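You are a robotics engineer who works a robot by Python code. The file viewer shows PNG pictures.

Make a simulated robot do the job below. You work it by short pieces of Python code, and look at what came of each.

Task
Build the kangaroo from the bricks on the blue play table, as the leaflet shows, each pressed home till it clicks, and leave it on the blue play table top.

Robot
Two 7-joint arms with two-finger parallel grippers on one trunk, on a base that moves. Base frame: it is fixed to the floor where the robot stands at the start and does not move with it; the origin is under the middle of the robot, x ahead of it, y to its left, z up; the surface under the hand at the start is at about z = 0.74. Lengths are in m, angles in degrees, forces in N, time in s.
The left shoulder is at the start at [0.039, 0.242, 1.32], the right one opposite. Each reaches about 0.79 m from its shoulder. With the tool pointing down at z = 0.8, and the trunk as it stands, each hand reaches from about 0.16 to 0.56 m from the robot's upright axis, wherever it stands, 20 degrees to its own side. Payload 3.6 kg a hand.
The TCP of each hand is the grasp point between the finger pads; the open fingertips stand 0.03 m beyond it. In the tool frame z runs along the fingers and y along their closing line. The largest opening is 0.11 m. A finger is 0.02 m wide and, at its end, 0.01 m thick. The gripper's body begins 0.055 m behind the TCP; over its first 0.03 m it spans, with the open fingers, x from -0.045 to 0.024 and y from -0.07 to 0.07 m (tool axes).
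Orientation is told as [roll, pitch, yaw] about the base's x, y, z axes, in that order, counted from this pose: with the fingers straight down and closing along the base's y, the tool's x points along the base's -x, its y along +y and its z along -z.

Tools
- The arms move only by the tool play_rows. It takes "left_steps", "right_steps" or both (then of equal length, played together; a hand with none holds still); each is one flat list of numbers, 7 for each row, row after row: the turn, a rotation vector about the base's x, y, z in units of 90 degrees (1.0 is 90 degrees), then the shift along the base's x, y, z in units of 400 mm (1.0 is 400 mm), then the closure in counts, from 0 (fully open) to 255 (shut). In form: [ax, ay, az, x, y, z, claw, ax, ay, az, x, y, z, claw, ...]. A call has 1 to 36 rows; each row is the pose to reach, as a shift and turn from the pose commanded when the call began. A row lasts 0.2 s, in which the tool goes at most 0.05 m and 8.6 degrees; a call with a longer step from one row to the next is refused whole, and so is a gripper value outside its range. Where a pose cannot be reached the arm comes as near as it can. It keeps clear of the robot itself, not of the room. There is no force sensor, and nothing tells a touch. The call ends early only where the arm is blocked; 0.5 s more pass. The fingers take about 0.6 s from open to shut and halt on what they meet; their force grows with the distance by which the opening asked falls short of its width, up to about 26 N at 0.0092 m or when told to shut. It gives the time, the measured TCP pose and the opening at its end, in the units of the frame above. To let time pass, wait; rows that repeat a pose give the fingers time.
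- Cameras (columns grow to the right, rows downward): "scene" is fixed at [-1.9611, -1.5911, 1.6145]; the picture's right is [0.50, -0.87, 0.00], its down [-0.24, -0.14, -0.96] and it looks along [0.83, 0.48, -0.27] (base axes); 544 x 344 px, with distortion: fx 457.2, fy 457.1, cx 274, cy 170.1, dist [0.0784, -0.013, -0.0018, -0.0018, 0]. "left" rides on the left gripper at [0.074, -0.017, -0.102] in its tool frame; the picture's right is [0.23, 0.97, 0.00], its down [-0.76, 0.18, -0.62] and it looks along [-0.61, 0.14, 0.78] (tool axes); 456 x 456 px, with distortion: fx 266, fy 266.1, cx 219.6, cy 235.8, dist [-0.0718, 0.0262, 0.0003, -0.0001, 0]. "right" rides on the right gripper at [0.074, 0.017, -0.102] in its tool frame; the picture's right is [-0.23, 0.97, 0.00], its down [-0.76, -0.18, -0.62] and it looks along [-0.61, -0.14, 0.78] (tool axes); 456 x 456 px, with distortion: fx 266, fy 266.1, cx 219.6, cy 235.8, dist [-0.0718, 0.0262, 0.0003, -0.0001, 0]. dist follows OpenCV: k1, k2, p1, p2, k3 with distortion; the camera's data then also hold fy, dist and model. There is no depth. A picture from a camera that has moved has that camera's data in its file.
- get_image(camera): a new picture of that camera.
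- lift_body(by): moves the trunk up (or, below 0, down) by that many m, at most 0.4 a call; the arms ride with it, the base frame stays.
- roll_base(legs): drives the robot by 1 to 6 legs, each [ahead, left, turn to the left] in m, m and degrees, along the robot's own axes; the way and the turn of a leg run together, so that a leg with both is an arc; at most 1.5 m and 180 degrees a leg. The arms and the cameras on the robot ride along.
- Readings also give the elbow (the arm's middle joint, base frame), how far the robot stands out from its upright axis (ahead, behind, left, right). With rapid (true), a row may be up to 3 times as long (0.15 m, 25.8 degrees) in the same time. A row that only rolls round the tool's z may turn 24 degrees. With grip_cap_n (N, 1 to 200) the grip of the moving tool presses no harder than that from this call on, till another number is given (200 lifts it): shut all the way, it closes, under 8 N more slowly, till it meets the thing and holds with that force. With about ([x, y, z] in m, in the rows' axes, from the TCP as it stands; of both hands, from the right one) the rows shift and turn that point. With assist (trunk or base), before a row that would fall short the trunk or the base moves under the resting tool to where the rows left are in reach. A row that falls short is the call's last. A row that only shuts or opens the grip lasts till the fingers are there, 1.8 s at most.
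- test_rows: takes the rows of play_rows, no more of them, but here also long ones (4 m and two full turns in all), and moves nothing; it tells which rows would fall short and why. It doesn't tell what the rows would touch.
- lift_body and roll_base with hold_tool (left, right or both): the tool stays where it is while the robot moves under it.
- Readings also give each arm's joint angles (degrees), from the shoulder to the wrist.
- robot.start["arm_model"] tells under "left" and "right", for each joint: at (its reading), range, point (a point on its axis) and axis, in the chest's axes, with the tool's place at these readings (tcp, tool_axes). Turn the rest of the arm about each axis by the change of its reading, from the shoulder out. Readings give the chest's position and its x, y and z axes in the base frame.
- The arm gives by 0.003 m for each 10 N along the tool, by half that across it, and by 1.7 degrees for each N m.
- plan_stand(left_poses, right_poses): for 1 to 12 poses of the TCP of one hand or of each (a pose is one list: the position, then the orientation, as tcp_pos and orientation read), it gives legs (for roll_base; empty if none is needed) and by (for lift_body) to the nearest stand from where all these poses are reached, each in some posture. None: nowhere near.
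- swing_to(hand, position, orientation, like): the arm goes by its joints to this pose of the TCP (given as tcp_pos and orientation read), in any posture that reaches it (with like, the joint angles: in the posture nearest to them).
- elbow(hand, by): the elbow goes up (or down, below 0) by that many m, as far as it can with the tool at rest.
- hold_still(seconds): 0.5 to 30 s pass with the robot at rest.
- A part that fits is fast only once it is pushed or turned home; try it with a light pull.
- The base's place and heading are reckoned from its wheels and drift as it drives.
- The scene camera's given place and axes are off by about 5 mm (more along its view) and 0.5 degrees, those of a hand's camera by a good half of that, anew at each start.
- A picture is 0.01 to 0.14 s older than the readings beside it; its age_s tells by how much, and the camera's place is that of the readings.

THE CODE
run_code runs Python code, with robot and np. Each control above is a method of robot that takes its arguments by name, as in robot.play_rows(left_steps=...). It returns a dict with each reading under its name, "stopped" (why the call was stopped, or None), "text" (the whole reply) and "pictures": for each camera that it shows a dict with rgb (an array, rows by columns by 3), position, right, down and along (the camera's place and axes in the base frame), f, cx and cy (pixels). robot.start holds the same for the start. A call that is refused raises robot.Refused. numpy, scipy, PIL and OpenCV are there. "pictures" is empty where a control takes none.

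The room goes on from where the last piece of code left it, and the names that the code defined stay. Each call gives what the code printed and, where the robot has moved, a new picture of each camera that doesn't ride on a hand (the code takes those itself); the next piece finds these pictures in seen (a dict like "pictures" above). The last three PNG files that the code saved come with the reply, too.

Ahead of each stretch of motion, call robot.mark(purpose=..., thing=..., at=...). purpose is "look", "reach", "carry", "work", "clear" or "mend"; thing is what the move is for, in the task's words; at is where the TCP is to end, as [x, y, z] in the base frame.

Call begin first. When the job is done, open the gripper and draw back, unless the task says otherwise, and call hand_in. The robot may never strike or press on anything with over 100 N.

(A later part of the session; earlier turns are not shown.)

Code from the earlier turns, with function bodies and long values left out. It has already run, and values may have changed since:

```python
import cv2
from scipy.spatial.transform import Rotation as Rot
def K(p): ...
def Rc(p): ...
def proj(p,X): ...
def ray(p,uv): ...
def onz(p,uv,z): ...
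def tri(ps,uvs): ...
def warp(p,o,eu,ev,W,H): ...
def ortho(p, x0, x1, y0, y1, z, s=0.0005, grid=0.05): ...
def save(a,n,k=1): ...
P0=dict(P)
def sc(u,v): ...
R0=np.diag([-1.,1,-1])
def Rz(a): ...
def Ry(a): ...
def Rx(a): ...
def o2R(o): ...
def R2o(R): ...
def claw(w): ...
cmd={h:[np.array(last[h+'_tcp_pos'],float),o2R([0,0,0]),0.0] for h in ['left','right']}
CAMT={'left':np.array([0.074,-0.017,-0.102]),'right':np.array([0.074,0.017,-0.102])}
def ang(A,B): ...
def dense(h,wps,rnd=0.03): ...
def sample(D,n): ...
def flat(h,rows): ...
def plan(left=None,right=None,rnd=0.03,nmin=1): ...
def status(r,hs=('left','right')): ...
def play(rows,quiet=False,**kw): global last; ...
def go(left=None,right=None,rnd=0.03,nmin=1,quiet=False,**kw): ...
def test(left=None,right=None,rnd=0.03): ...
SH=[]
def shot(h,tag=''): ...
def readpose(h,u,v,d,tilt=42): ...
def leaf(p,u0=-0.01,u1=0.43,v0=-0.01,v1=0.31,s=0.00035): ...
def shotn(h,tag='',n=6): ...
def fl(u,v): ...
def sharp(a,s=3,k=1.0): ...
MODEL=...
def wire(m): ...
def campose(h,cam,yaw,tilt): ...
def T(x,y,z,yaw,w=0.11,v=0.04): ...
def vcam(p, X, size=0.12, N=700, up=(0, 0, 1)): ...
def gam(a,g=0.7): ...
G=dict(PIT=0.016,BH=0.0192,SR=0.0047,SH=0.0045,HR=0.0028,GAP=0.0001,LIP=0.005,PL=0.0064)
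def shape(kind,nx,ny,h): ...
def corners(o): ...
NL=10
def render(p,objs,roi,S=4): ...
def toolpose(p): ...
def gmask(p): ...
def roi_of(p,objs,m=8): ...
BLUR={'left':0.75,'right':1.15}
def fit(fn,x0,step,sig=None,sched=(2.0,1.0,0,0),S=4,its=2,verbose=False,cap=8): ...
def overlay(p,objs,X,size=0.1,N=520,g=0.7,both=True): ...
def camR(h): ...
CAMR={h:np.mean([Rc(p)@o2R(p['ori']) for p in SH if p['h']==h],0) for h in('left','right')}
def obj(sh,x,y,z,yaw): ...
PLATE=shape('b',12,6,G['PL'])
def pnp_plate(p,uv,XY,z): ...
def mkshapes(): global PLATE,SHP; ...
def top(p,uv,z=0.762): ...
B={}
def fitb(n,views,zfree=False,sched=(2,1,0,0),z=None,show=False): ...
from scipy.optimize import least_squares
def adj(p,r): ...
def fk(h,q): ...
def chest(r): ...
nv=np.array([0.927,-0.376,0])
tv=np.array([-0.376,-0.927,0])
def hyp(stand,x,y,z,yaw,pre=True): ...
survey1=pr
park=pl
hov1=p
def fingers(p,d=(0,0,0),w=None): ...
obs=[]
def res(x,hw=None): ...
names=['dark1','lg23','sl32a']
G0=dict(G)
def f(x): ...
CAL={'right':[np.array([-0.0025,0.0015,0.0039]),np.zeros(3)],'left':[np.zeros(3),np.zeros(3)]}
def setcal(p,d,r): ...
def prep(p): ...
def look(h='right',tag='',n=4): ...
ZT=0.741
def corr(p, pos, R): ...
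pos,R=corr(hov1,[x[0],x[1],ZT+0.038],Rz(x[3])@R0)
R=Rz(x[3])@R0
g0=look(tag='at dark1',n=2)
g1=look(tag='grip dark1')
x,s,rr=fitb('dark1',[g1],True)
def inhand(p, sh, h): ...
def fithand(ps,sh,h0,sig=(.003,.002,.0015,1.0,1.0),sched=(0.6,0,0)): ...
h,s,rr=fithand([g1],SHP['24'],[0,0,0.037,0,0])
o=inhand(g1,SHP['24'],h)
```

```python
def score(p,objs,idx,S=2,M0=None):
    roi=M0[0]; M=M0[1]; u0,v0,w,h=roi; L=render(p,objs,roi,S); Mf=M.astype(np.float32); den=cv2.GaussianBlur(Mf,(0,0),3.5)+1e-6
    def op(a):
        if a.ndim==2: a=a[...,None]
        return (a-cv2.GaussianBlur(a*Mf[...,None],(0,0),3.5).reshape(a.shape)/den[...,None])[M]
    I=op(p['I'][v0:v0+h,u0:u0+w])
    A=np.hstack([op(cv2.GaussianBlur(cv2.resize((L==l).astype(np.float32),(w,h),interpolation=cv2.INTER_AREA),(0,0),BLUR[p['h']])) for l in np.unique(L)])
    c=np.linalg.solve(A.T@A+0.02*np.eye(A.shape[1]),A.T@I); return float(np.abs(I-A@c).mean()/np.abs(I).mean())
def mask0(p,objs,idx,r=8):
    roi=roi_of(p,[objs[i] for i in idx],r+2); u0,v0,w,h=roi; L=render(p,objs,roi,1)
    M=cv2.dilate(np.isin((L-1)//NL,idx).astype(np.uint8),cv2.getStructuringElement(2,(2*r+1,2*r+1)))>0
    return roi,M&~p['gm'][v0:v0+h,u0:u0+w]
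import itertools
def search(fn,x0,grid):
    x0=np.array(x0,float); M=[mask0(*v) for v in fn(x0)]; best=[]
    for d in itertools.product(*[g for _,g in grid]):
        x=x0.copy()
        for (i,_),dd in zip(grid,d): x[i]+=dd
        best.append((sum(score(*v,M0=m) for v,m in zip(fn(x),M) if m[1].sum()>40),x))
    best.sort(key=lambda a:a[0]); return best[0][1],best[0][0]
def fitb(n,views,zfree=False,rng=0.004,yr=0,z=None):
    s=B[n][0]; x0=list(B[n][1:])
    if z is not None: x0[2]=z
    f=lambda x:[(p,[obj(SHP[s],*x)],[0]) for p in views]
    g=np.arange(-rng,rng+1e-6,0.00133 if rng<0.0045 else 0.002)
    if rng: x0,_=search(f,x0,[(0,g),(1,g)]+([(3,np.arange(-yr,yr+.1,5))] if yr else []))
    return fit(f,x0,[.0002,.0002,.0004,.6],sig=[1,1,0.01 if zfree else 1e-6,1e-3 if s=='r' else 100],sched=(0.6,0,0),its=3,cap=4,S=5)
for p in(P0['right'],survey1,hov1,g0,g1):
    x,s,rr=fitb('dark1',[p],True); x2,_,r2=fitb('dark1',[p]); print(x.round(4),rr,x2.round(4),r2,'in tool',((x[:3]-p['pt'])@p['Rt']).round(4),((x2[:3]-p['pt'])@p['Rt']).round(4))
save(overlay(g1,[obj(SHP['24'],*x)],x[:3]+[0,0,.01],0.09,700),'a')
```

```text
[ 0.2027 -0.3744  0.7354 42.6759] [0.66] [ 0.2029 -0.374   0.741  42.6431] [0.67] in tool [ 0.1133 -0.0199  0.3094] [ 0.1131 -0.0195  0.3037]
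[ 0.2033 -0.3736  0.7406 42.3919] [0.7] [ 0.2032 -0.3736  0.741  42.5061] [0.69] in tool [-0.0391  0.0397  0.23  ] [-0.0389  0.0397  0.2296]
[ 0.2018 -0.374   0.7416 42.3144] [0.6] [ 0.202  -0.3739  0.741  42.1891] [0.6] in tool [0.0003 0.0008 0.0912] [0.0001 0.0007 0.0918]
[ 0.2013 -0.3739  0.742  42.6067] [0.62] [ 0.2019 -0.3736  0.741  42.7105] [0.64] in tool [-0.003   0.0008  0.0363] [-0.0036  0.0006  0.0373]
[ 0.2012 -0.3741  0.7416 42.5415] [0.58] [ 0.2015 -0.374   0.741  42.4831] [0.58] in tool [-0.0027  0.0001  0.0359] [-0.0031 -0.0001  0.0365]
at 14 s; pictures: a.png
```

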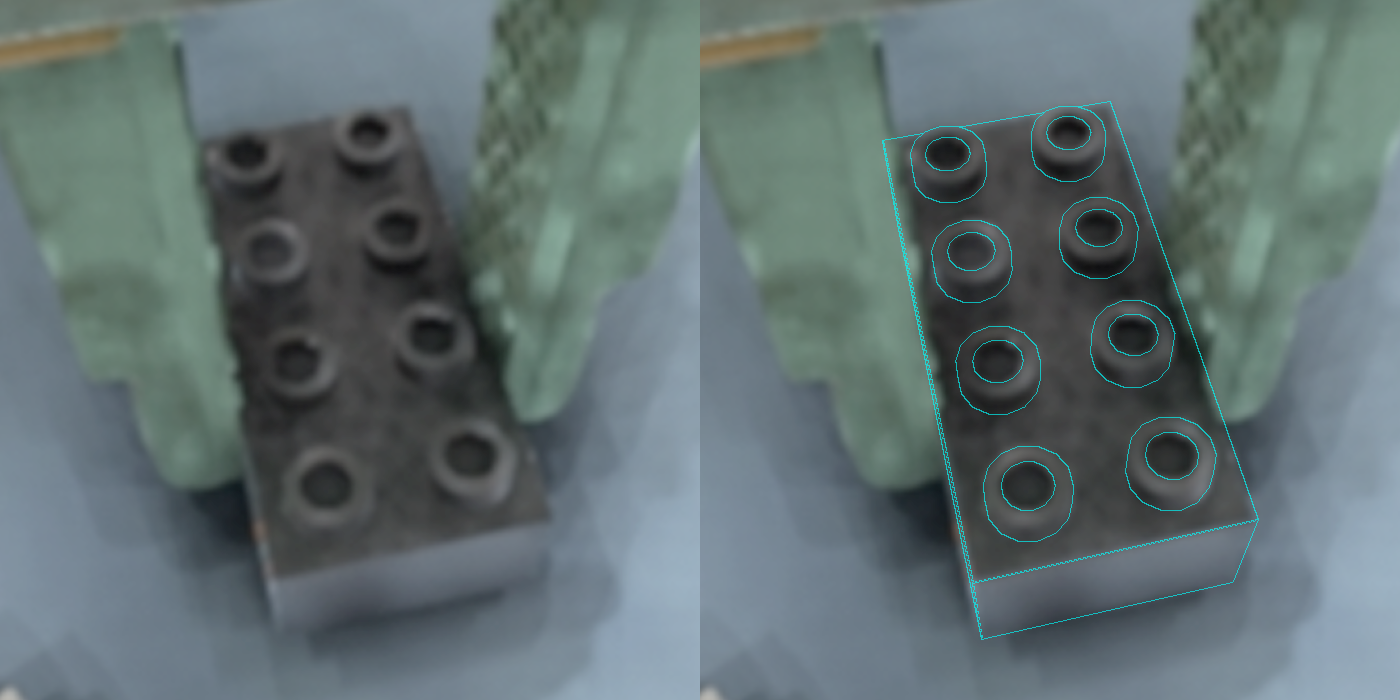

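```python
def fitplate(views,x0,built=(),held=None,rng=0.004,zs=0.01,sched=(0.6,0,0)):
    def f(x):
        o=[obj(PLATE,*x)]+[placed(m,x) for m in built]
        return [(p,o+([held(p)] if held and held(p) else []),list(range(len(o)))) for p in views]
    if rng:
        g=np.arange(-rng,rng+1e-6,0.002); x0,_=search(f,x0,[(0,g),(1,g)])
    return fit(f,x0,[.0002,.0002,.0003,.15],sig=[1,1,zs,10],sched=sched,its=3,cap=4)
MD={m[0]:m for m in MODEL}
def mshape(n):
    _,k,x0,y0,nx,ny,z0,h,sd=MD[n]
    if k=='r': return SHP['r'],0
    if k=='s': return SHP['s32' if nx==3 else 's22'],{'+x':0,'-x':180,'+y':90,'-y':-90}[sd]
    if h<1: return SHP['p24'],0
    if n=='hip': return SHP['26'],90
    if n=='g12': return SHP['12'],0
    return SHP['2%d'%nx],0
def placed(n,x):
    _,k,x0,y0,nx,ny,z0,h,sd=MD[n]; sh,a=mshape(n)
    z=G.get('BP',G['PL'])+int(z0+1e-6)*G['BH']+(G['PL'] if z0%1>0.1 else 0)
    t=np.array(x[:3])+Rz(x[3])@np.array([(x0+nx/2-6)*G['PIT'],(y0+ny/2-3)*G['PIT'],z])
    return (sh,Rz(x[3]+a),t)
PX,s,rr=fitplate([survey1],[0.2414,-0.156,0.742,-111.45]); print(PX,rr)
H=np.array([-0.0029,0,0.0362,0,0])
def toolfor(o,H,yaw,dz=0):
    R=Rz(yaw)@R0; return o[2]+[0,0,dz]-R@H[:3],R
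tg=placed('footA',PX); pos,R=toolfor(tg,H,PX[3]+180,0.011); pos=pos+(g1['cmd'][0]-g1['pt']); print(pos)
c=cmd['right']
w=[[c[0]+[0,0,0.06],c[1],255],[pos+[0,0,0.04],R,255],[pos,R,255,0.02]]
test(right=w)
robot.mark(purpose='carry',thing='dark 2x4 brick',at=[float(v) for v in pos-[0,0,0.011]])
go(right=w)
p=look(tag='hover footA'); pl=look('left','hover footA')
h,s,rr=fithand([p],SHP['24'],H); print(h.round(4),rr)
held=lambda q: inhand(p,SHP['24'],h)
x,s,rr=fitplate([p],PX,held=held); print(x,s,rr)
save(overlay(p,[obj(PLATE,*x),held(p)],tg[2]+[0,0,.01],0.15,750),'a'); save(pl['rgb'][::-1,::-1],'b',2)
```

```text
[   0.24148276   -0.15637079    0.74282381 -111.4581592 ] [0.67]
[ 0.20472897 -0.16453681  0.79511909]
10 rows: every row is in reach
right tcp [ 0.206  -0.1647  0.7946] ori [0.3, 0.0, 68.4] w 0.0301 err mm [ 1.3 -0.2 -0.5] rot [ 0.1  0.3 -0.1] q [-24.0, -4.2, -11.3, 112.7, 138.2, 105.2, 87.1]
[-3.000e-03  1.000e-04  3.600e-02 -5.214e-01 -3.744e-01] [0.63]
[   0.23910836   -0.15474155    0.74111885 -111.38239004] [2.40860300e-05 1.24125043e-05 3.96249454e-05 1.53913445e-02] [0.56]
at 17 s; pictures: scene, a.png, b.png
```

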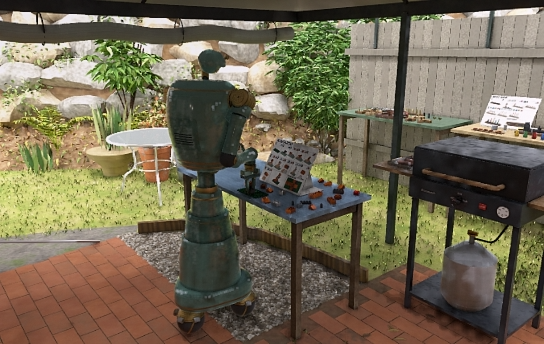

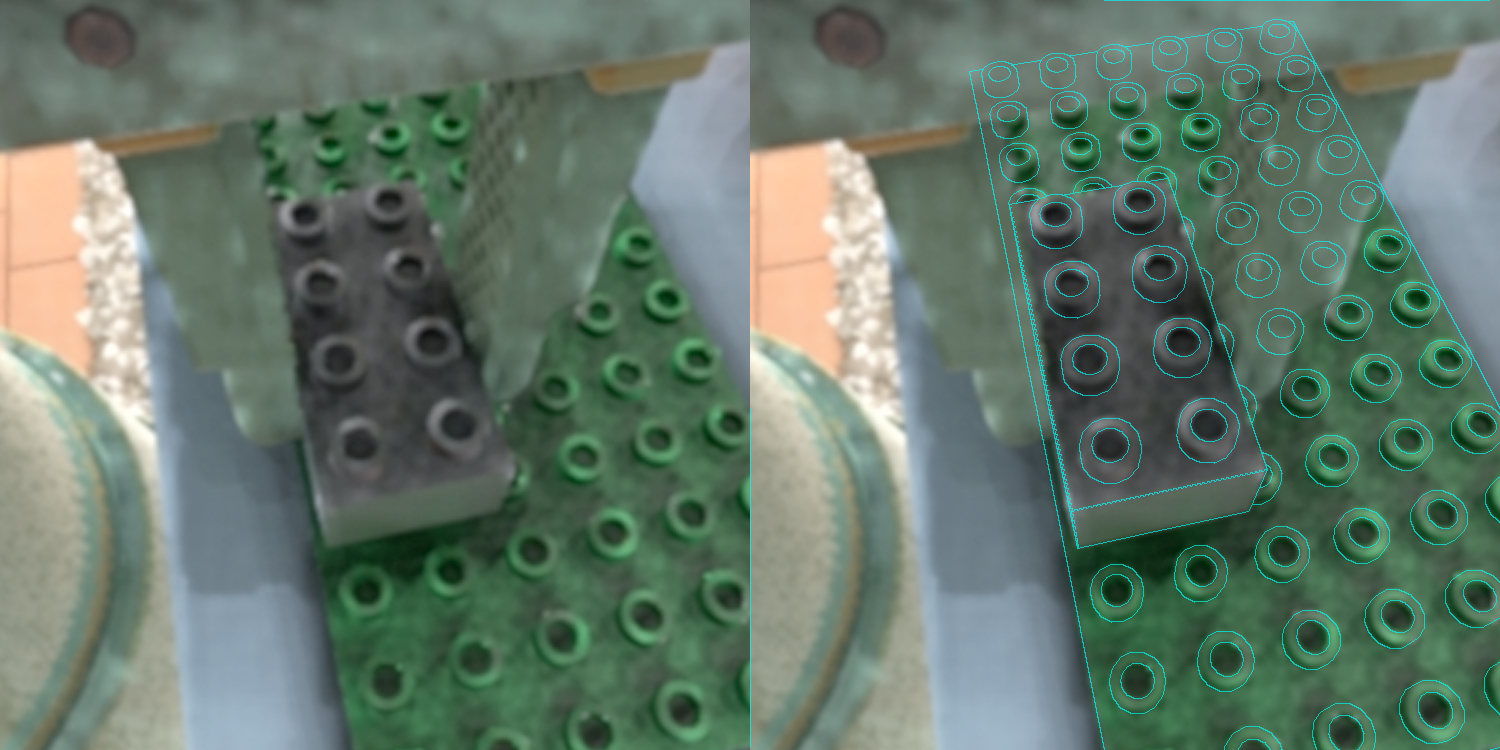

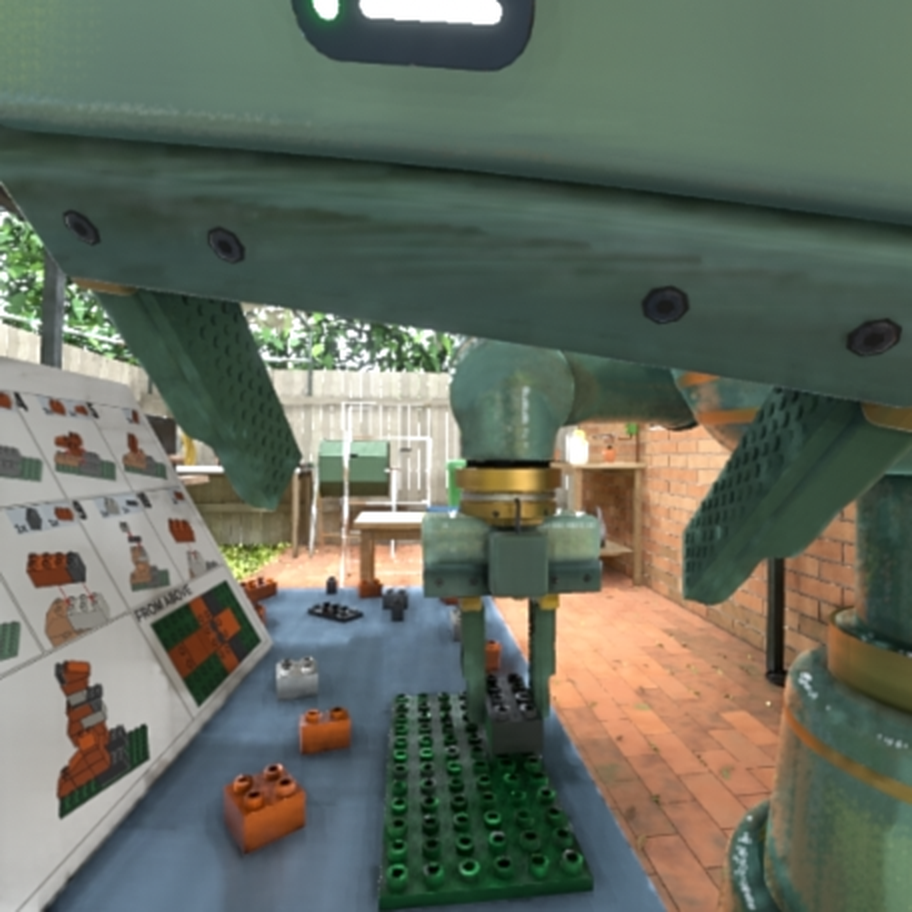

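```python
hovA=p; hA=h; PXa=x
for sh_ in(.003,.0035,.004,.0045,.005):
    G['SH']=sh_; x,s,rr=fitplate([p],PXa+[0,0,0.004-sh_,0],held=held,rng=0,sched=(0,0)); o=[obj(PLATE,*x),held(p)]
    if sh_==.003: M=mask0(p,o,[0],4)
    print(sh_,x.round(4),rr,round(score(p,o,[0],5,M),4))
G['SH']=0.004
OBS=[]
def addobs(p,name,sh,x):
    o=obj(sh,*x); loc=np.vstack([sh['S']+[0,0,G['SH']]]) if len(sh['S'])>3 else np.array([[a*sh['dim'][0],b*sh['dim'][1],0.015] for a in(-1,1) for b in(-1,1)])
    uv=proj(p,loc@o[1].T+o[2]); ok=(uv>2).all(1)&(uv<453).all(1); ok[ok]=~p['gm'][uv[ok,1].astype(int),uv[ok,0].astype(int)]
    loc,uv=loc[ok],uv[ok]
    if len(loc)>=3: OBS.append((p,name,loc,uv,x))
addobs(hovA,'plate',PLATE,PXa); addobs(survey1,'plate',PLATE,PX)
for q in(hov1,P0['right']):
    x,s,rr=fitplate([q],PXa); print('plate',x,rr); addobs(q,'plate',PLATE,x)
for n,vs in dict(dark1=[P0['right'],survey1,hov1,g0],lg23=[survey1,hov1],plate24=[P0['right'],survey1,hov1],o26=[P0['right'],survey1],sl32a=[survey1,hov1,g0,hovA]).items():
    for q in vs:
        uv=proj(q,np.array(B[n][1:4]))
        if (uv<5).any() or (uv>450).any(): continue
        x,s,rr=fitb(n,[q],True,rng=0.006); print(n,q.get('tag'),x.round(4),rr)
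        if rr and rr[0]<0.75: addobs(q,n,SHP[B[n][0]],x)
def bundle():
    views=list({id(o[0]):o[0] for o in OBS}.values()); vi={id(v):i for i,v in enumerate(views)}
    names=list({o[1]:0 for o in OBS}); X0={o[1]:o[4] for o in OBS}
    def res(x):
        d,r,z=x[:3],x[3:6],x[6]; ob=x[7:7+3*len(names)].reshape(-1,3); vn=x[7+3*len(names):].reshape(-1,6); out=[]
        for p,n,loc,uv,_ in OBS:
            e=vn[vi[id(p)]]; q=dict(p); q['pt']=p['pt']+e[:3]; q['Rt']=Rot.from_rotvec(e[3:]).as_matrix()@p['Rt']; q=setcal(q,d,r)
            a=ob[names.index(n)]; out.append(((proj(q,loc@Rz(a[2]).T+[a[0],a[1],z])-uv)/0.25*min(1,np.sqrt(10/len(loc)))).ravel())
        out+= [(vn[:,:3]/0.0004).ravel(),(vn[:,3:]/np.radians(0.1)).ravel(),(d-[-0.0025,0.0015,0.0039])/[.0012,.0004,.0012],r/np.radians(.4)]
        return np.concatenate(out)
    x0=np.r_[CAL['right'][0],CAL['right'][1],0.741,np.concatenate([X0[n][[0,1,3]] for n in names]),np.zeros(6*len(views))]
    s=least_squares(res,x0,x_scale='jac'); sd=np.sqrt(np.diag(np.linalg.inv(s.jac.T@s.jac)))
    print('d mm',(s.x[:3]*1e3).round(2),(sd[:3]*1e3).round(2),'r deg',np.degrees(s.x[3:6]).round(2),np.degrees(sd[3:6]).round(2),'z',s.x[6],'rms',np.sqrt(np.mean(s.fun**2)))
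    print((s.x[7+3*len(names):].reshape(-1,6)*[1e3,1e3,1e3,57.3,57.3,57.3]).round(2))
    return s.x
xb=bundle()
```

```text
0.003 [   0.2391   -0.1547    0.7419 -111.371 ] [0.57] 0.6044
0.0035 [   0.2391   -0.1547    0.7415 -111.3771] [0.56] 0.5988
0.004 [   0.2391   -0.1547    0.7411 -111.3767] [0.56] 0.5971
0.0045 [   0.2391   -0.1547    0.7407 -111.3755] [0.57] 0.5984
0.005 [   0.2391   -0.1547    0.7403 -111.3816] [0.57] 0.6031
plate [   0.24048859   -0.15685567    0.74415543 -111.1701156 ] [0.59]
plate [   0.24237984   -0.15534323    0.74115351 -111.39469027] [0.64]
dark1 survey1 [ 0.2027 -0.3739  0.7424 42.2874] [0.7]
dark1 hover dark1 [ 0.2018 -0.374   0.7416 42.2807] [0.6]
dark1 at dark1 [ 0.2013 -0.3739  0.742  42.5959] [0.62]
lg23 survey1 [ 0.1237 -0.3831  0.7383 68.6938] [0.46]
lg23 hover dark1 [ 0.1224 -0.3839  0.7417 68.5836] [0.47]
plate24 None [  0.2362  -0.5089   0.749  -61.5952] [0.64]
plate24 survey1 [  0.2308  -0.5096   0.7495 -62.5636] [0.66]
plate24 hover dark1 [  0.2339  -0.5127   0.7431 -61.6701] [0.48]
o26 None [  0.3639  -0.513    0.7449 -14.2848] [0.65]
o26 survey1 [  0.3643  -0.5138   0.7409 -13.9398] [0.61]
sl32a survey1 [   0.1423   -0.3103    0.7429 -122.8919] [0.57]
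sl32a hover dark1 [   0.1415   -0.3085    0.7401 -123.4033] [0.52]
sl32a at dark1 [   0.1412   -0.3084    0.7409 -123.544 ] [0.5]
d mm [-2.45  1.15  3.92] [0.59 0.34 1.2 ] r deg [-0.06  0.26 -0.35] [0.07 0.08 0.14] z 0.7409856127508051 rms 0.6906438960527675
[[ 0.21  0.06  0.27  0.08 -0.04 -0.04]
 [-0.43 -0.39  1.1  -0.09 -0.03  0.03]
 [ 0.13  0.35 -1.02  0.09  0.13  0.04]
 [ 0.05  0.06  0.06  0.01  0.18 -0.07]
 [ 0.04 -0.08 -0.42  0.04 -0.09  0.1 ]]
at 17 s; pictures: none, as the robot has not moved
```

```python
CAL['right']=[xb[:3].copy(),xb[3:6].copy()]
for q in SH+[P0['right']]:
    if q['h']=='right': prep(q)
BUILT=[]
def fithand(ps,sh,h0,sig=(.003,.002,.0015,1.0,1.0),sched=(0.6,0,0),rng=0,extra=()):
    f=lambda x:[(p,[inhand(p,sh,x)]+list(extra),[0]) for p in ps]
    if rng: g=np.arange(-rng,rng+1e-6,0.001); h0,_=search(f,h0,[(0,g),(1,[-.001,0,.001])])
    return fit(f,h0,[.00015,.00015,.0003,.5,.3],sig=sig,sched=sched,S=6,its=3,cap=4)
def measure(p,name,H,PX,rng=0.004,hsig=(.003,.002,.0015,1.0,1.0),hr=0.002,show='a',size=0.13):
    sh=mshape(name)[0]
    x,s,rr=fitplate([p],PX,BUILT,lambda q:inhand(q,sh,H),rng=rng)
    h,s2,r2=fithand([p],sh,H,sig=hsig,rng=hr,extra=[obj(PLATE,*x)]+[placed(m,x) for m in BUILT])
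    o=inhand(p,sh,h); tg=placed(name,x); e=o[2]-tg[2]
    rv=Rot.from_matrix(o[1]@tg[1].T).as_euler('zyx',degrees=True); dy=(rv[0]+45)%90-45
    up=Rz(-x[3])@o[1][:,2]
    print('plate',x.round(4),rr,'hand',h.round(4),r2,'\n  brick - seat (plate X,Y,Z) mm',(Rz(-x[3])@e*1e3).round(2),'yaw %.2f'%dy,'lean',np.degrees(up[:2]).round(2),'pt-cmd',((p['pt']-p['cmd'][0])*1e3).round(1))
    if show: save(overlay(p,[obj(PLATE,*x)]+[placed(m,x) for m in BUILT]+[o],tg[2]+[0,0,.008],size,700),show)
    return x,h,e,dy
PX,H,e,dy=measure(hovA,'footA',hA,PXa)
c=cmd['right']; R=Rz(-dy)@c[1]; seat=c[0]-e
robot.mark(purpose='work',thing='dark 2x4 brick',at=[float(v) for v in seat])
go(right=[[seat+[0,0,0.0065],R,255,0.01],[seat,R,255,0.004]],rnd=0.001)
p=look(tag='seat footA'); pl=look('left')
PX,H1,e,dy=measure(p,'footA',H,PX,rng=0)
save(gam(vcam(pl,placed('footA',PX)[2]+[0,0,0.01],0.12)['rgb']),'b')
```

```text
plate [   0.2386   -0.155     0.7407 -110.9945] [0.57] hand [-0.0024  0.0004  0.0362 -0.3083 -0.0013] [0.6] 
  brick - seat (plate X,Y,Z) mm [ 1.72  2.44 13.03] yaw -0.40 lean [0.55 0.38] pt-cmd [-0.4  1.   1.3]
right tcp [ 0.2032 -0.1611  0.7852] ori [-0.2, 0.1, 68.9] w 0.0301 err mm [0.1 1.  3.1] rot [-0.2 -0.2 -0. ] q [-23.6, -2.6, -13.1, 110.7, 139.6, 102.7, 90.4]
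plate [   0.2392   -0.1572    0.7396 -111.105 ] [0.55] hand [-0.0025  0.0004  0.0364 -0.2644  0.0316] [0.56] 
  brick - seat (plate X,Y,Z) mm [-0.12 -0.07  3.4 ] yaw 0.08 lean [ 0.17 -0.06] pt-cmd [ 0.  -0.8  3.7]
at 18 s; pictures: scene, a.png, b.png
```

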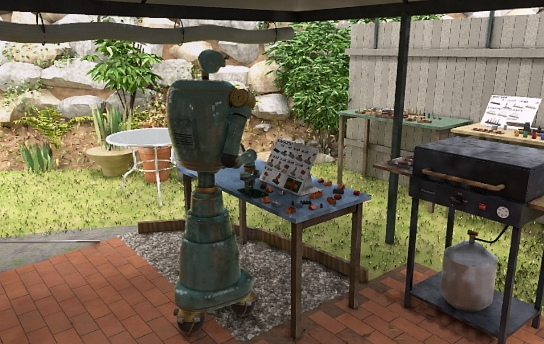

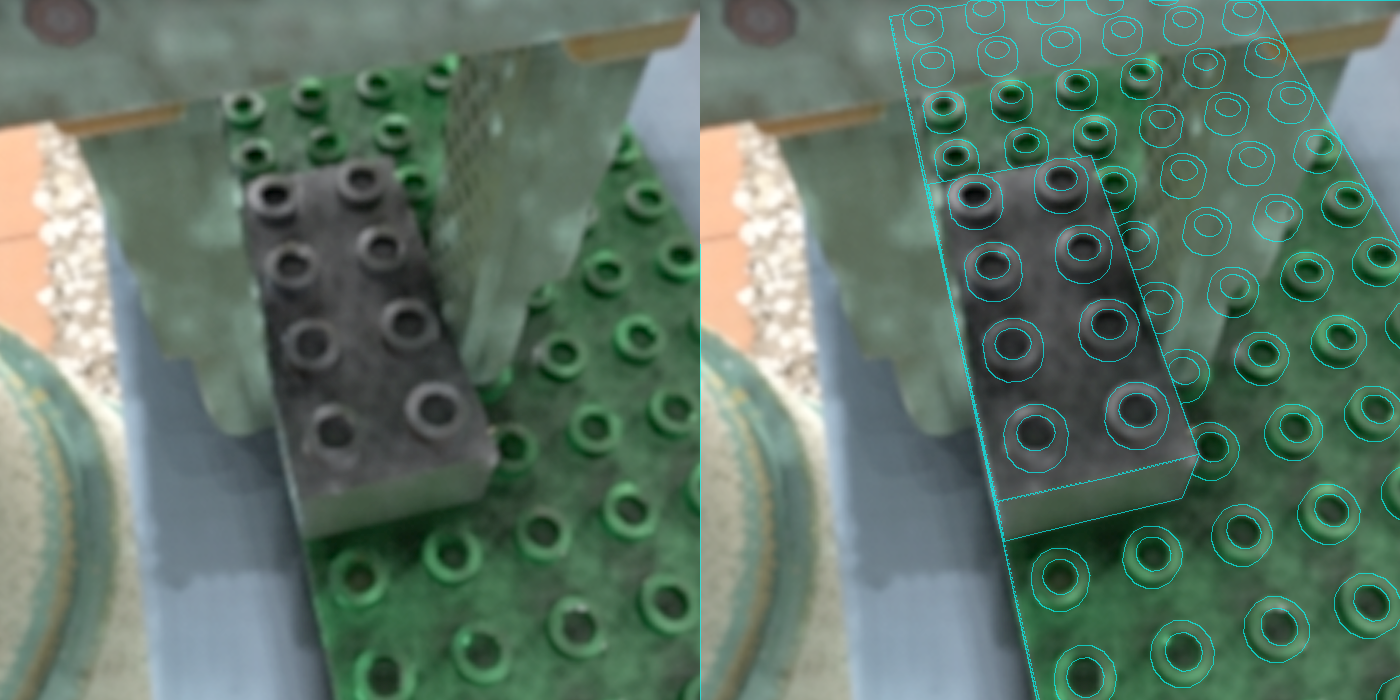

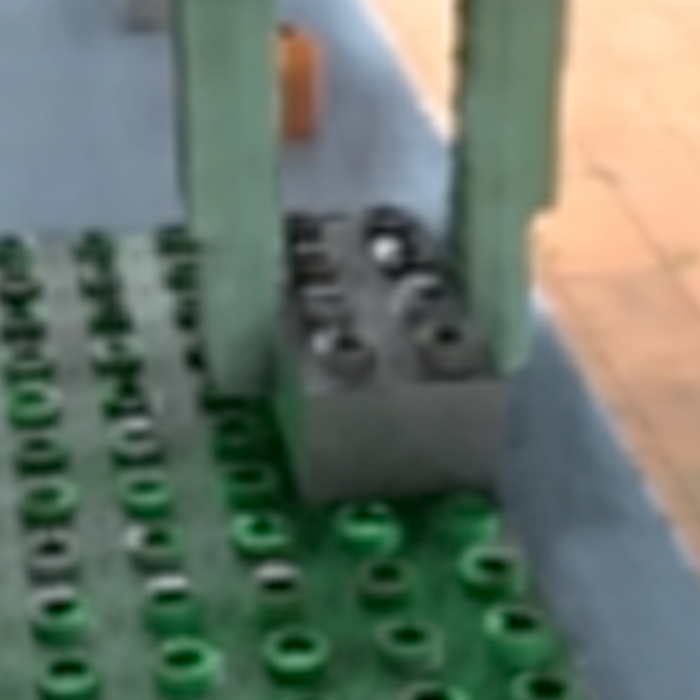

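```python
go(right=[[seat-[0,0,0.0045],R,255,0.003]])
p=look(tag='press footA'); pl=look('left')
PX,H1,e,dy=measure(p,'footA',H1,PX,rng=0.002)
save(gam(vcam(pl,placed('footA',PX)[2]+[0,0,0.01],0.12)['rgb']),'b')
```

```text
right tcp [ 0.2029 -0.1617  0.7828] ori [-0.2, 0.2, 68.9] w 0.0301 err mm [-0.2  0.4  5.2] rot [-0.3 -0.1 -0. ] q [-23.5, -2.8, -12.9, 110.2, 139.8, 102.2, 90.5]
plate [   0.2388   -0.1565    0.7405 -111.1045] [0.53] hand [-2.600e-03  4.000e-04  3.650e-02 -4.296e-01 -2.950e-02] [0.56] 
  brick - seat (plate X,Y,Z) mm [-0.27 -0.02  1.04] yaw 0.03 lean [0.32 0.01] pt-cmd [-0.4 -0.1  6.9]
at 18 s; pictures: scene, a.png, b.png
```

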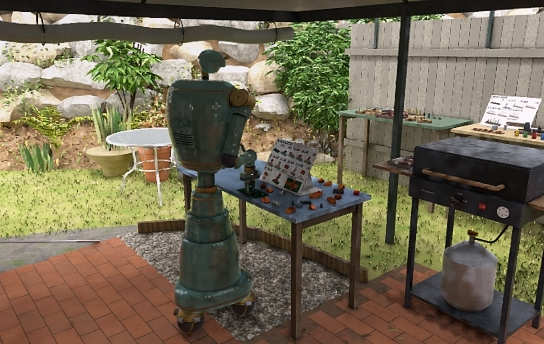

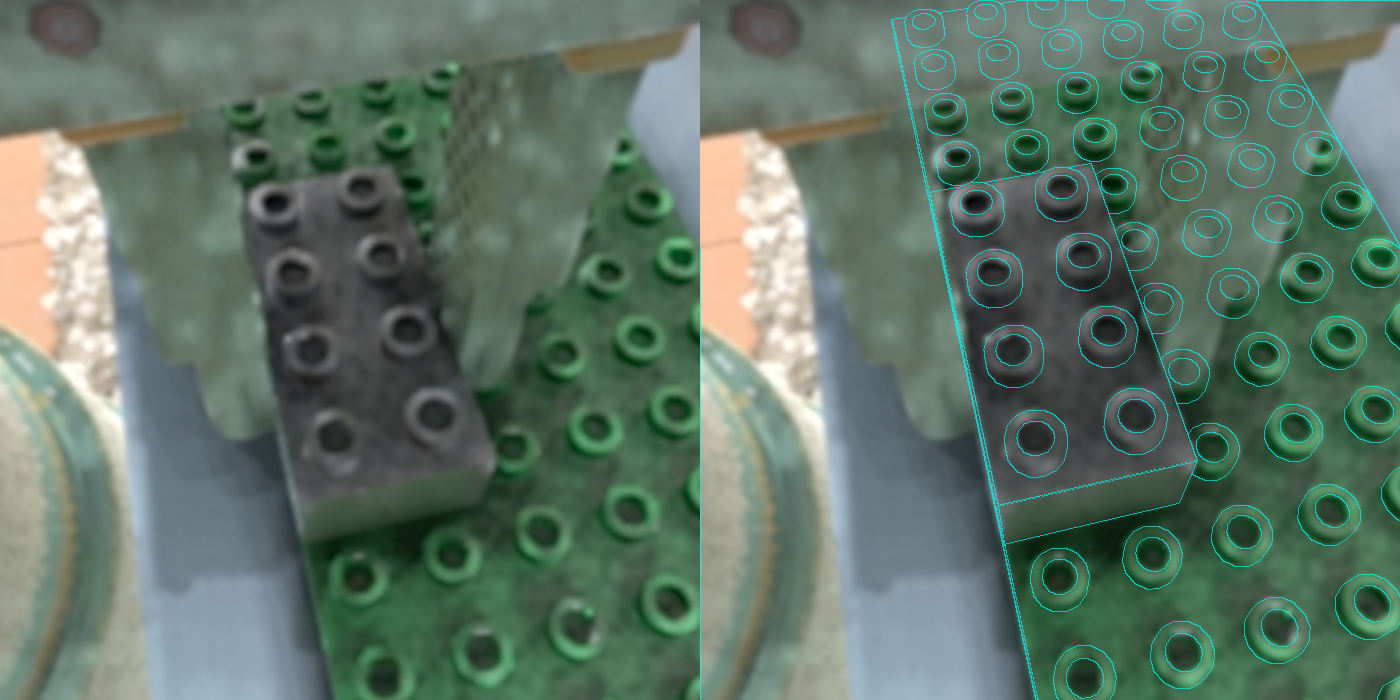

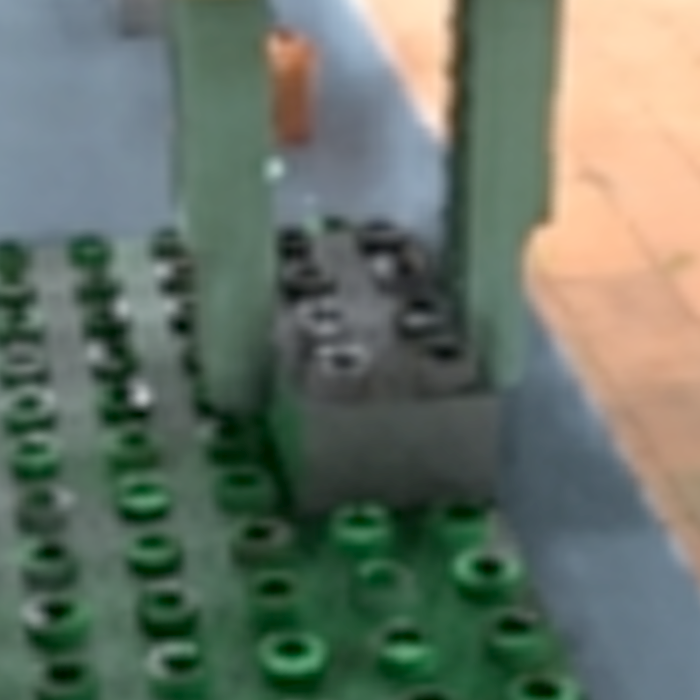

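```python
go(right=[[seat-[0,0,0.0085],R,255,0.003]])
p=look(tag='press footA 2'); pl=look('left')
PX,H1,e,dy=measure(p,'footA',H1,PX,rng=0.002)
save(gam(vcam(pl,placed('footA',PX)[2]+[0,0,0.01],0.12)['rgb']),'b')
```

```text
right tcp [ 0.2034 -0.1625  0.7815] ori [-0.3, 0.1, 68.9] w 0.0308 err mm [ 0.3 -0.4  7.9] rot [-0.2 -0.2 -0. ] q [-23.5, -2.8, -12.7, 109.9, 140.1, 101.7, 90.5]
plate [   0.2393   -0.1558    0.7405 -111.0606] [0.54] hand [-0.0024  0.0004  0.0362 -0.3592  0.0616] [0.53] 
  brick - seat (plate X,Y,Z) mm [-0.06 -0.08  0.47] yaw 0.10 lean [ 0.43 -0.04] pt-cmd [ 0.1  0.4 10. ]
at 19 s; pictures: scene, a.png, b.png
```

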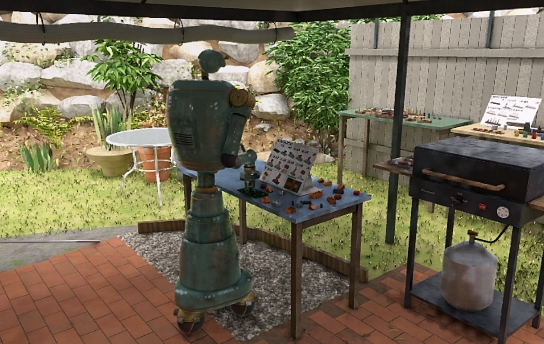

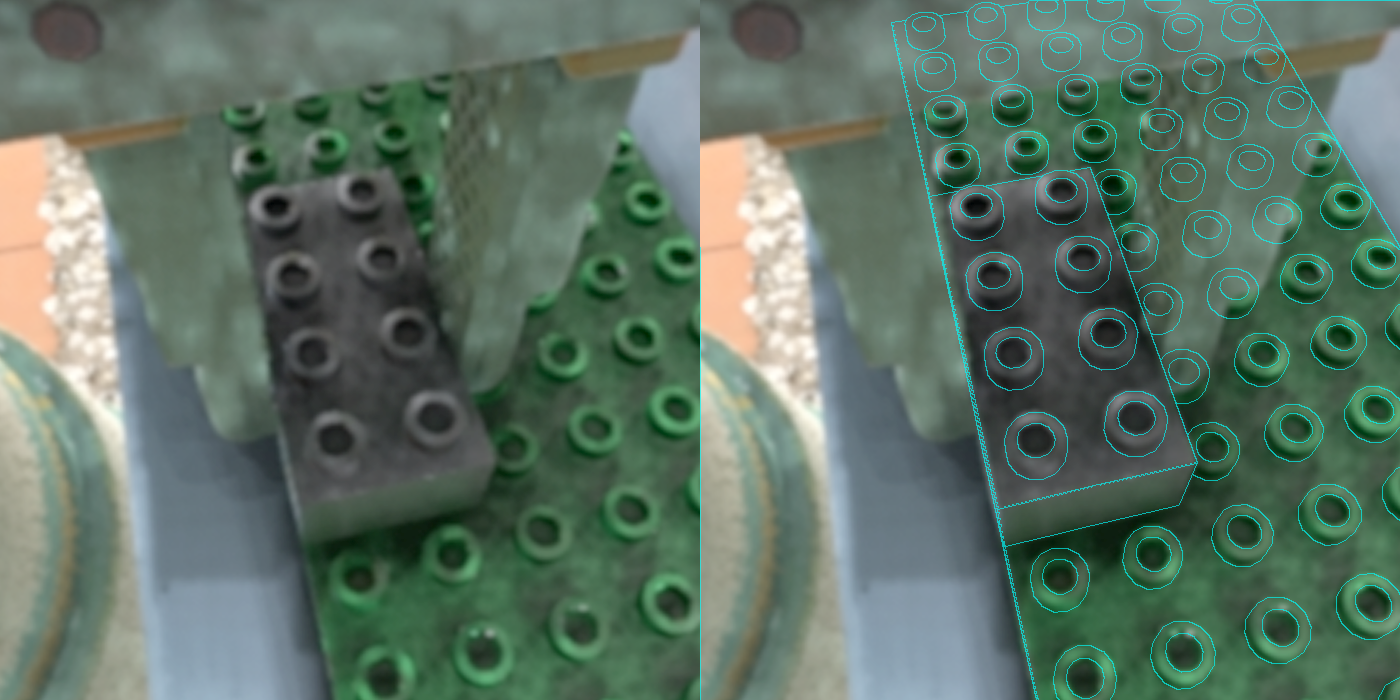

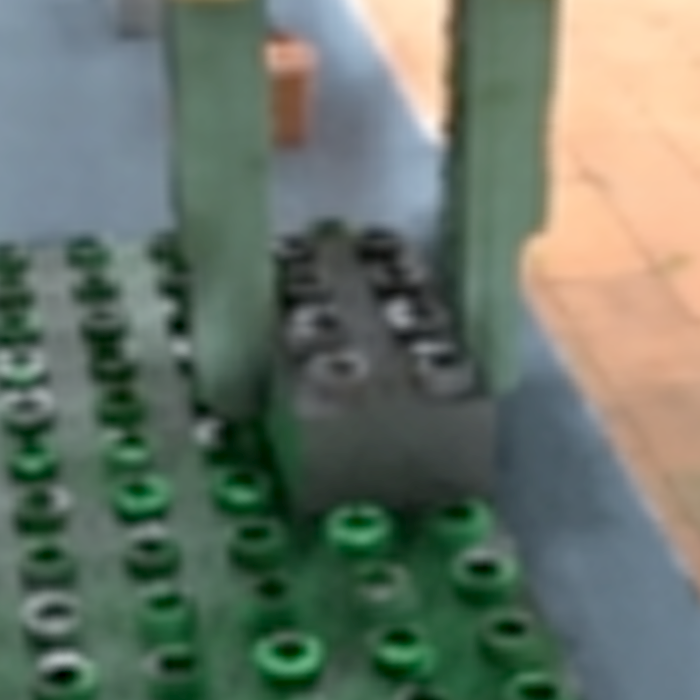

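```python
p2=p
go(right=[[seat-[0,0,0.0115],R,255,0.003]])
p=look(tag='press footA 3'); pl=look('left')
PX,H1,e,dy=measure(p,'footA',H1,PX,rng=0.002)
save(gam(vcam(pl,placed('footA',PX)[2]+[0,0,0.01],0.12)['rgb']),'b')
```

```text
right tcp [ 0.2033 -0.1613  0.7819] ori [-0.3, 0.2, 68.9] w 0.0309 err mm [ 0.2  0.8 11.3] rot [-0.3 -0.2 -0. ] q [-23.4, -2.9, -12.7, 109.7, 140.0, 101.6, 90.6]
plate [   0.2394   -0.1552    0.7405 -111.0098] [0.55] hand [-0.0023  0.0004  0.0356 -0.2455  0.016 ] [0.53] 
  brick - seat (plate X,Y,Z) mm [-0.01 -0.04  0.31] yaw 0.00 lean [ 0.15 -0.11] pt-cmd [ 0.2  1.2 12.2]
at 19 s; pictures: scene, a.png, b.png
```

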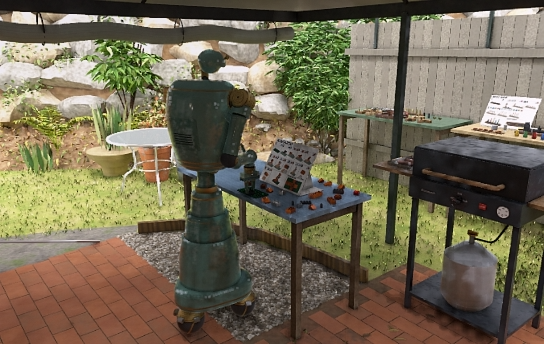

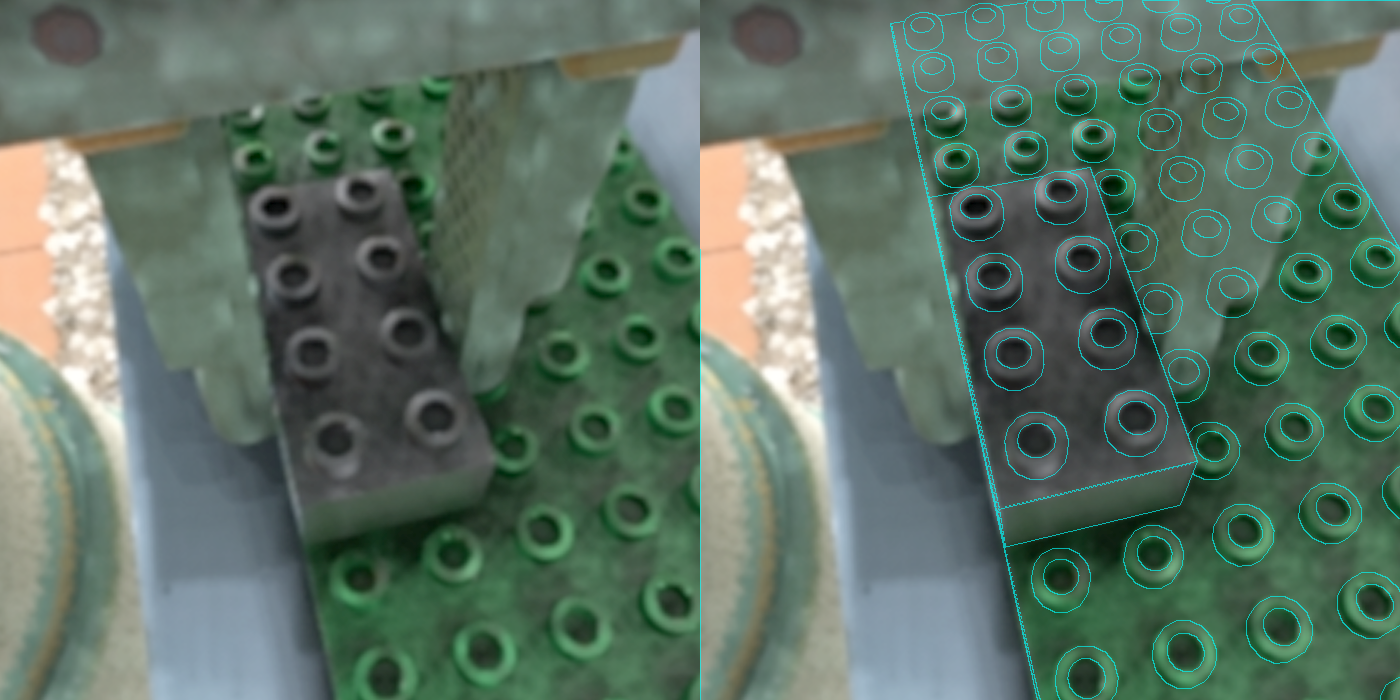

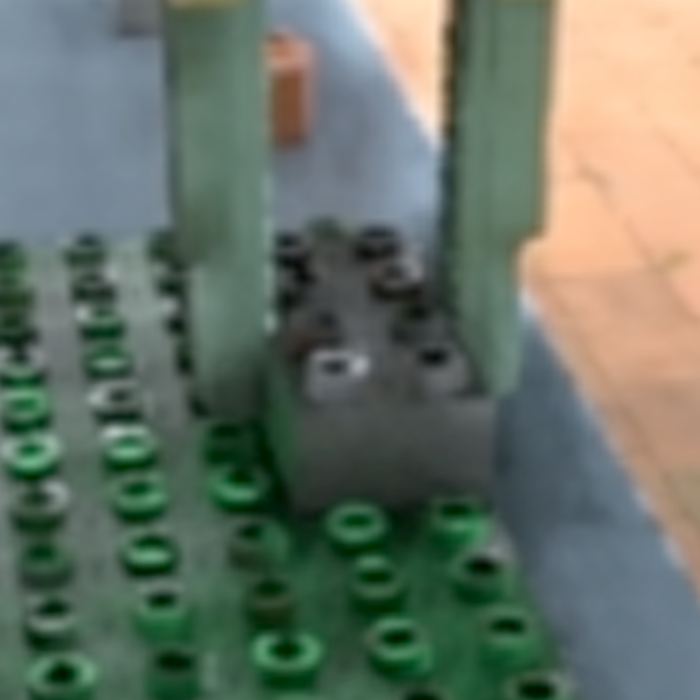

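```python
go(right=[[seat+[0,0,0.003],R,255,0.008]])
p=look(tag='pull footA'); pl=look('left')
PXp,H1,e,dy=measure(p,'footA',H1,PX+[0,0,0.003,0],rng=0.002)
save(gam(vcam(pl,placed('footA',PX)[2]+[0,0,0.01],0.12)['rgb']),'b')
```

```text
right tcp [ 0.2031 -0.1625  0.7852] ori [-0.2, 0.2, 68.9] w 0.0305 err mm [ 0.  -0.4  0.1] rot [-0.3 -0.1 -0. ] q [-23.7, -3.0, -12.8, 110.8, 139.4, 102.8, 89.9]
plate [   0.2394   -0.1547    0.7437 -110.9304] [0.54] hand [-0.0023  0.0004  0.0355 -0.3774  0.0185] [0.55] 
  brick - seat (plate X,Y,Z) mm [ 0.03 -0.16  0.56] yaw 0.04 lean [0.24 0.05] pt-cmd [0.3 1.6 1. ]
at 20 s; pictures: scene, a.png, b.png
```

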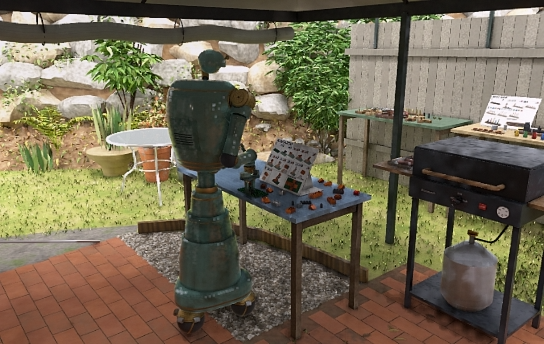

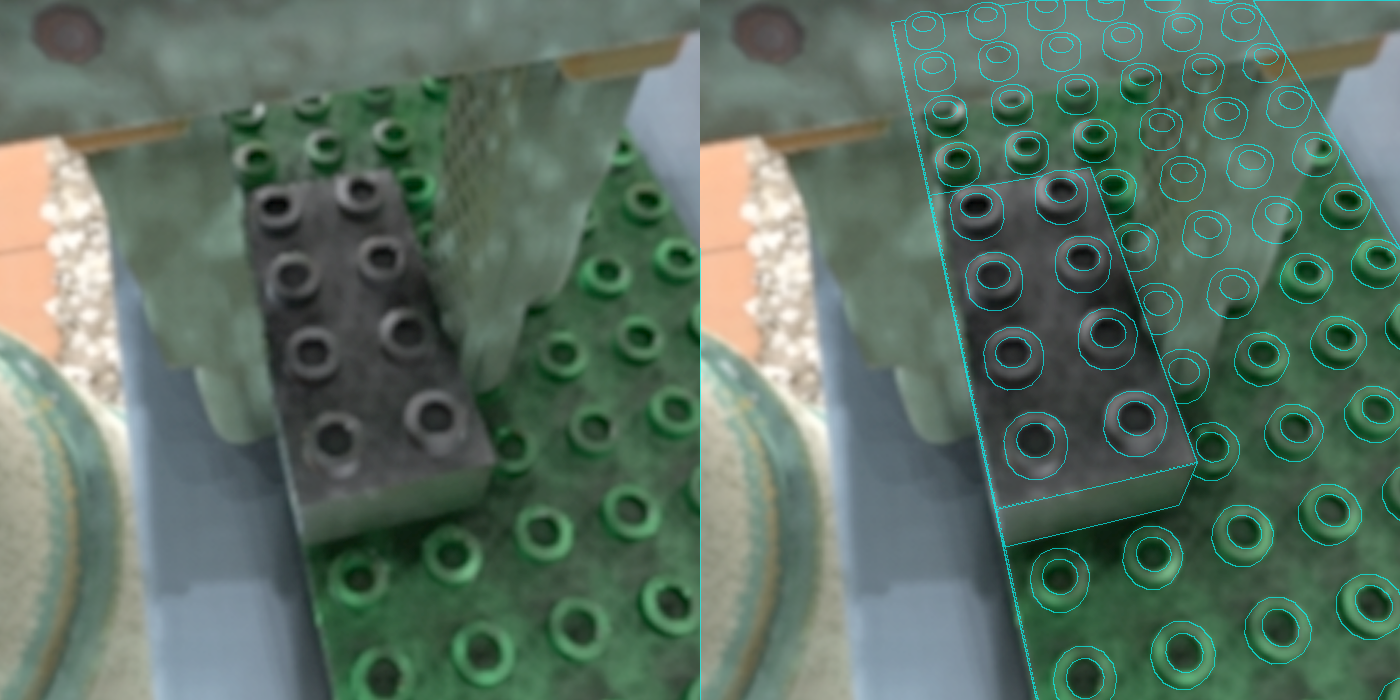

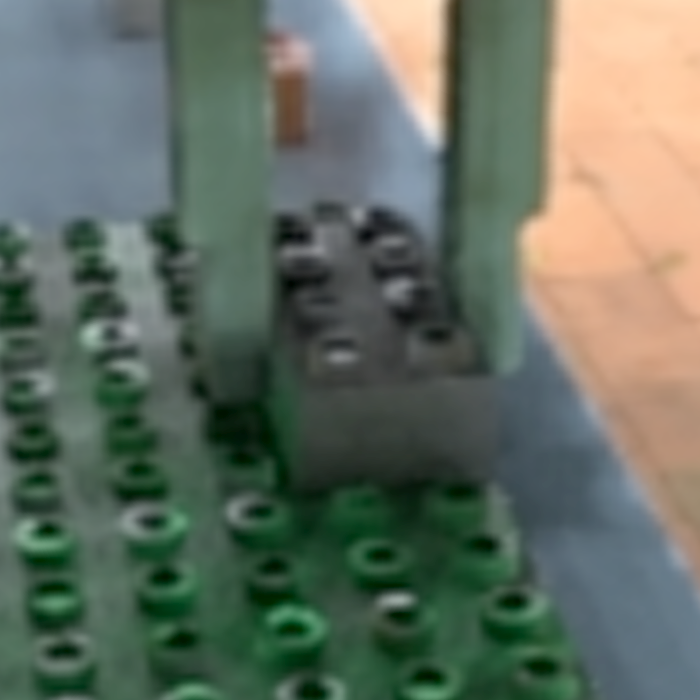

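```python
go(right=[[seat-[0,0,0.0005],R,255,0.008]],quiet=True)
robot.mark(purpose='clear',thing='dark 2x4 brick',at=[float(v) for v in seat+[0,0,0.09]])
c=cmd['right']; play({'right':[[c[0],c[1],claw(0.05)]]},quiet=True)
go(right=[[seat+[0,0,0.04],R,claw(0.052)],[np.array([0.225,-0.19,0.89]),R,claw(0.06)]])
BUILT=['footA']
p=look(tag='after footA'); x,s,rr=fitplate([p],PX,BUILT); print(x,rr); PX=x
save(overlay(p,[obj(PLATE,*x)]+[placed(m,x) for m in BUILT],x[:3],0.22,700),'a')
e=onz(survey1,[fl(0,733),fl(375,910)],ZT); print('edge',e@np.c_[nv,tv]); e=onz(hovA,[(455-70,455-190)],ZT)
e=onz(park,[fl(487,590),fl(662,905)],ZT); print('edge',e@np.c_[nv,tv])
for uv in[(857,520),(828,630),(793,680),(775,800),(763,900)]:
    d=ray(park,fl(*uv))[0]; o=park['position']; t=-(o[:2]@d[:2])/(d[:2]@d[:2]); q=o+t*d; print(uv,np.linalg.norm(q[:2]).round(3),q.round(3))
```

```text
right tcp [ 0.2258 -0.1886  0.8902] ori [0.0, -0.1, 68.9] w 0.06 err mm [0.8 1.4 0.2] rot [ 0.1 -0.  -0. ] q [-17.8, 8.0, -16.0, 130.0, 129.5, 137.5, 77.2]
[   0.23910777   -0.15506032    0.73995119 -111.0964521 ] [0.65]
edge [[0.20330989 0.08056402]
 [0.20690934 0.31260477]]
edge [[ 0.2072452   0.48714727]
 [ 0.20289971 -0.05778684]]
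(857, 520) 0.041 [ 0.018 -0.037  0.896]
(828, 630) 0.057 [ 0.026 -0.051  0.823]
(793, 680) 0.077 [ 0.039 -0.066  0.788]
(775, 800) 0.087 [ 0.045 -0.074  0.705]
(763, 900) 0.093 [ 0.05  -0.079  0.636]
at 23 s; pictures: scene, a.png
```

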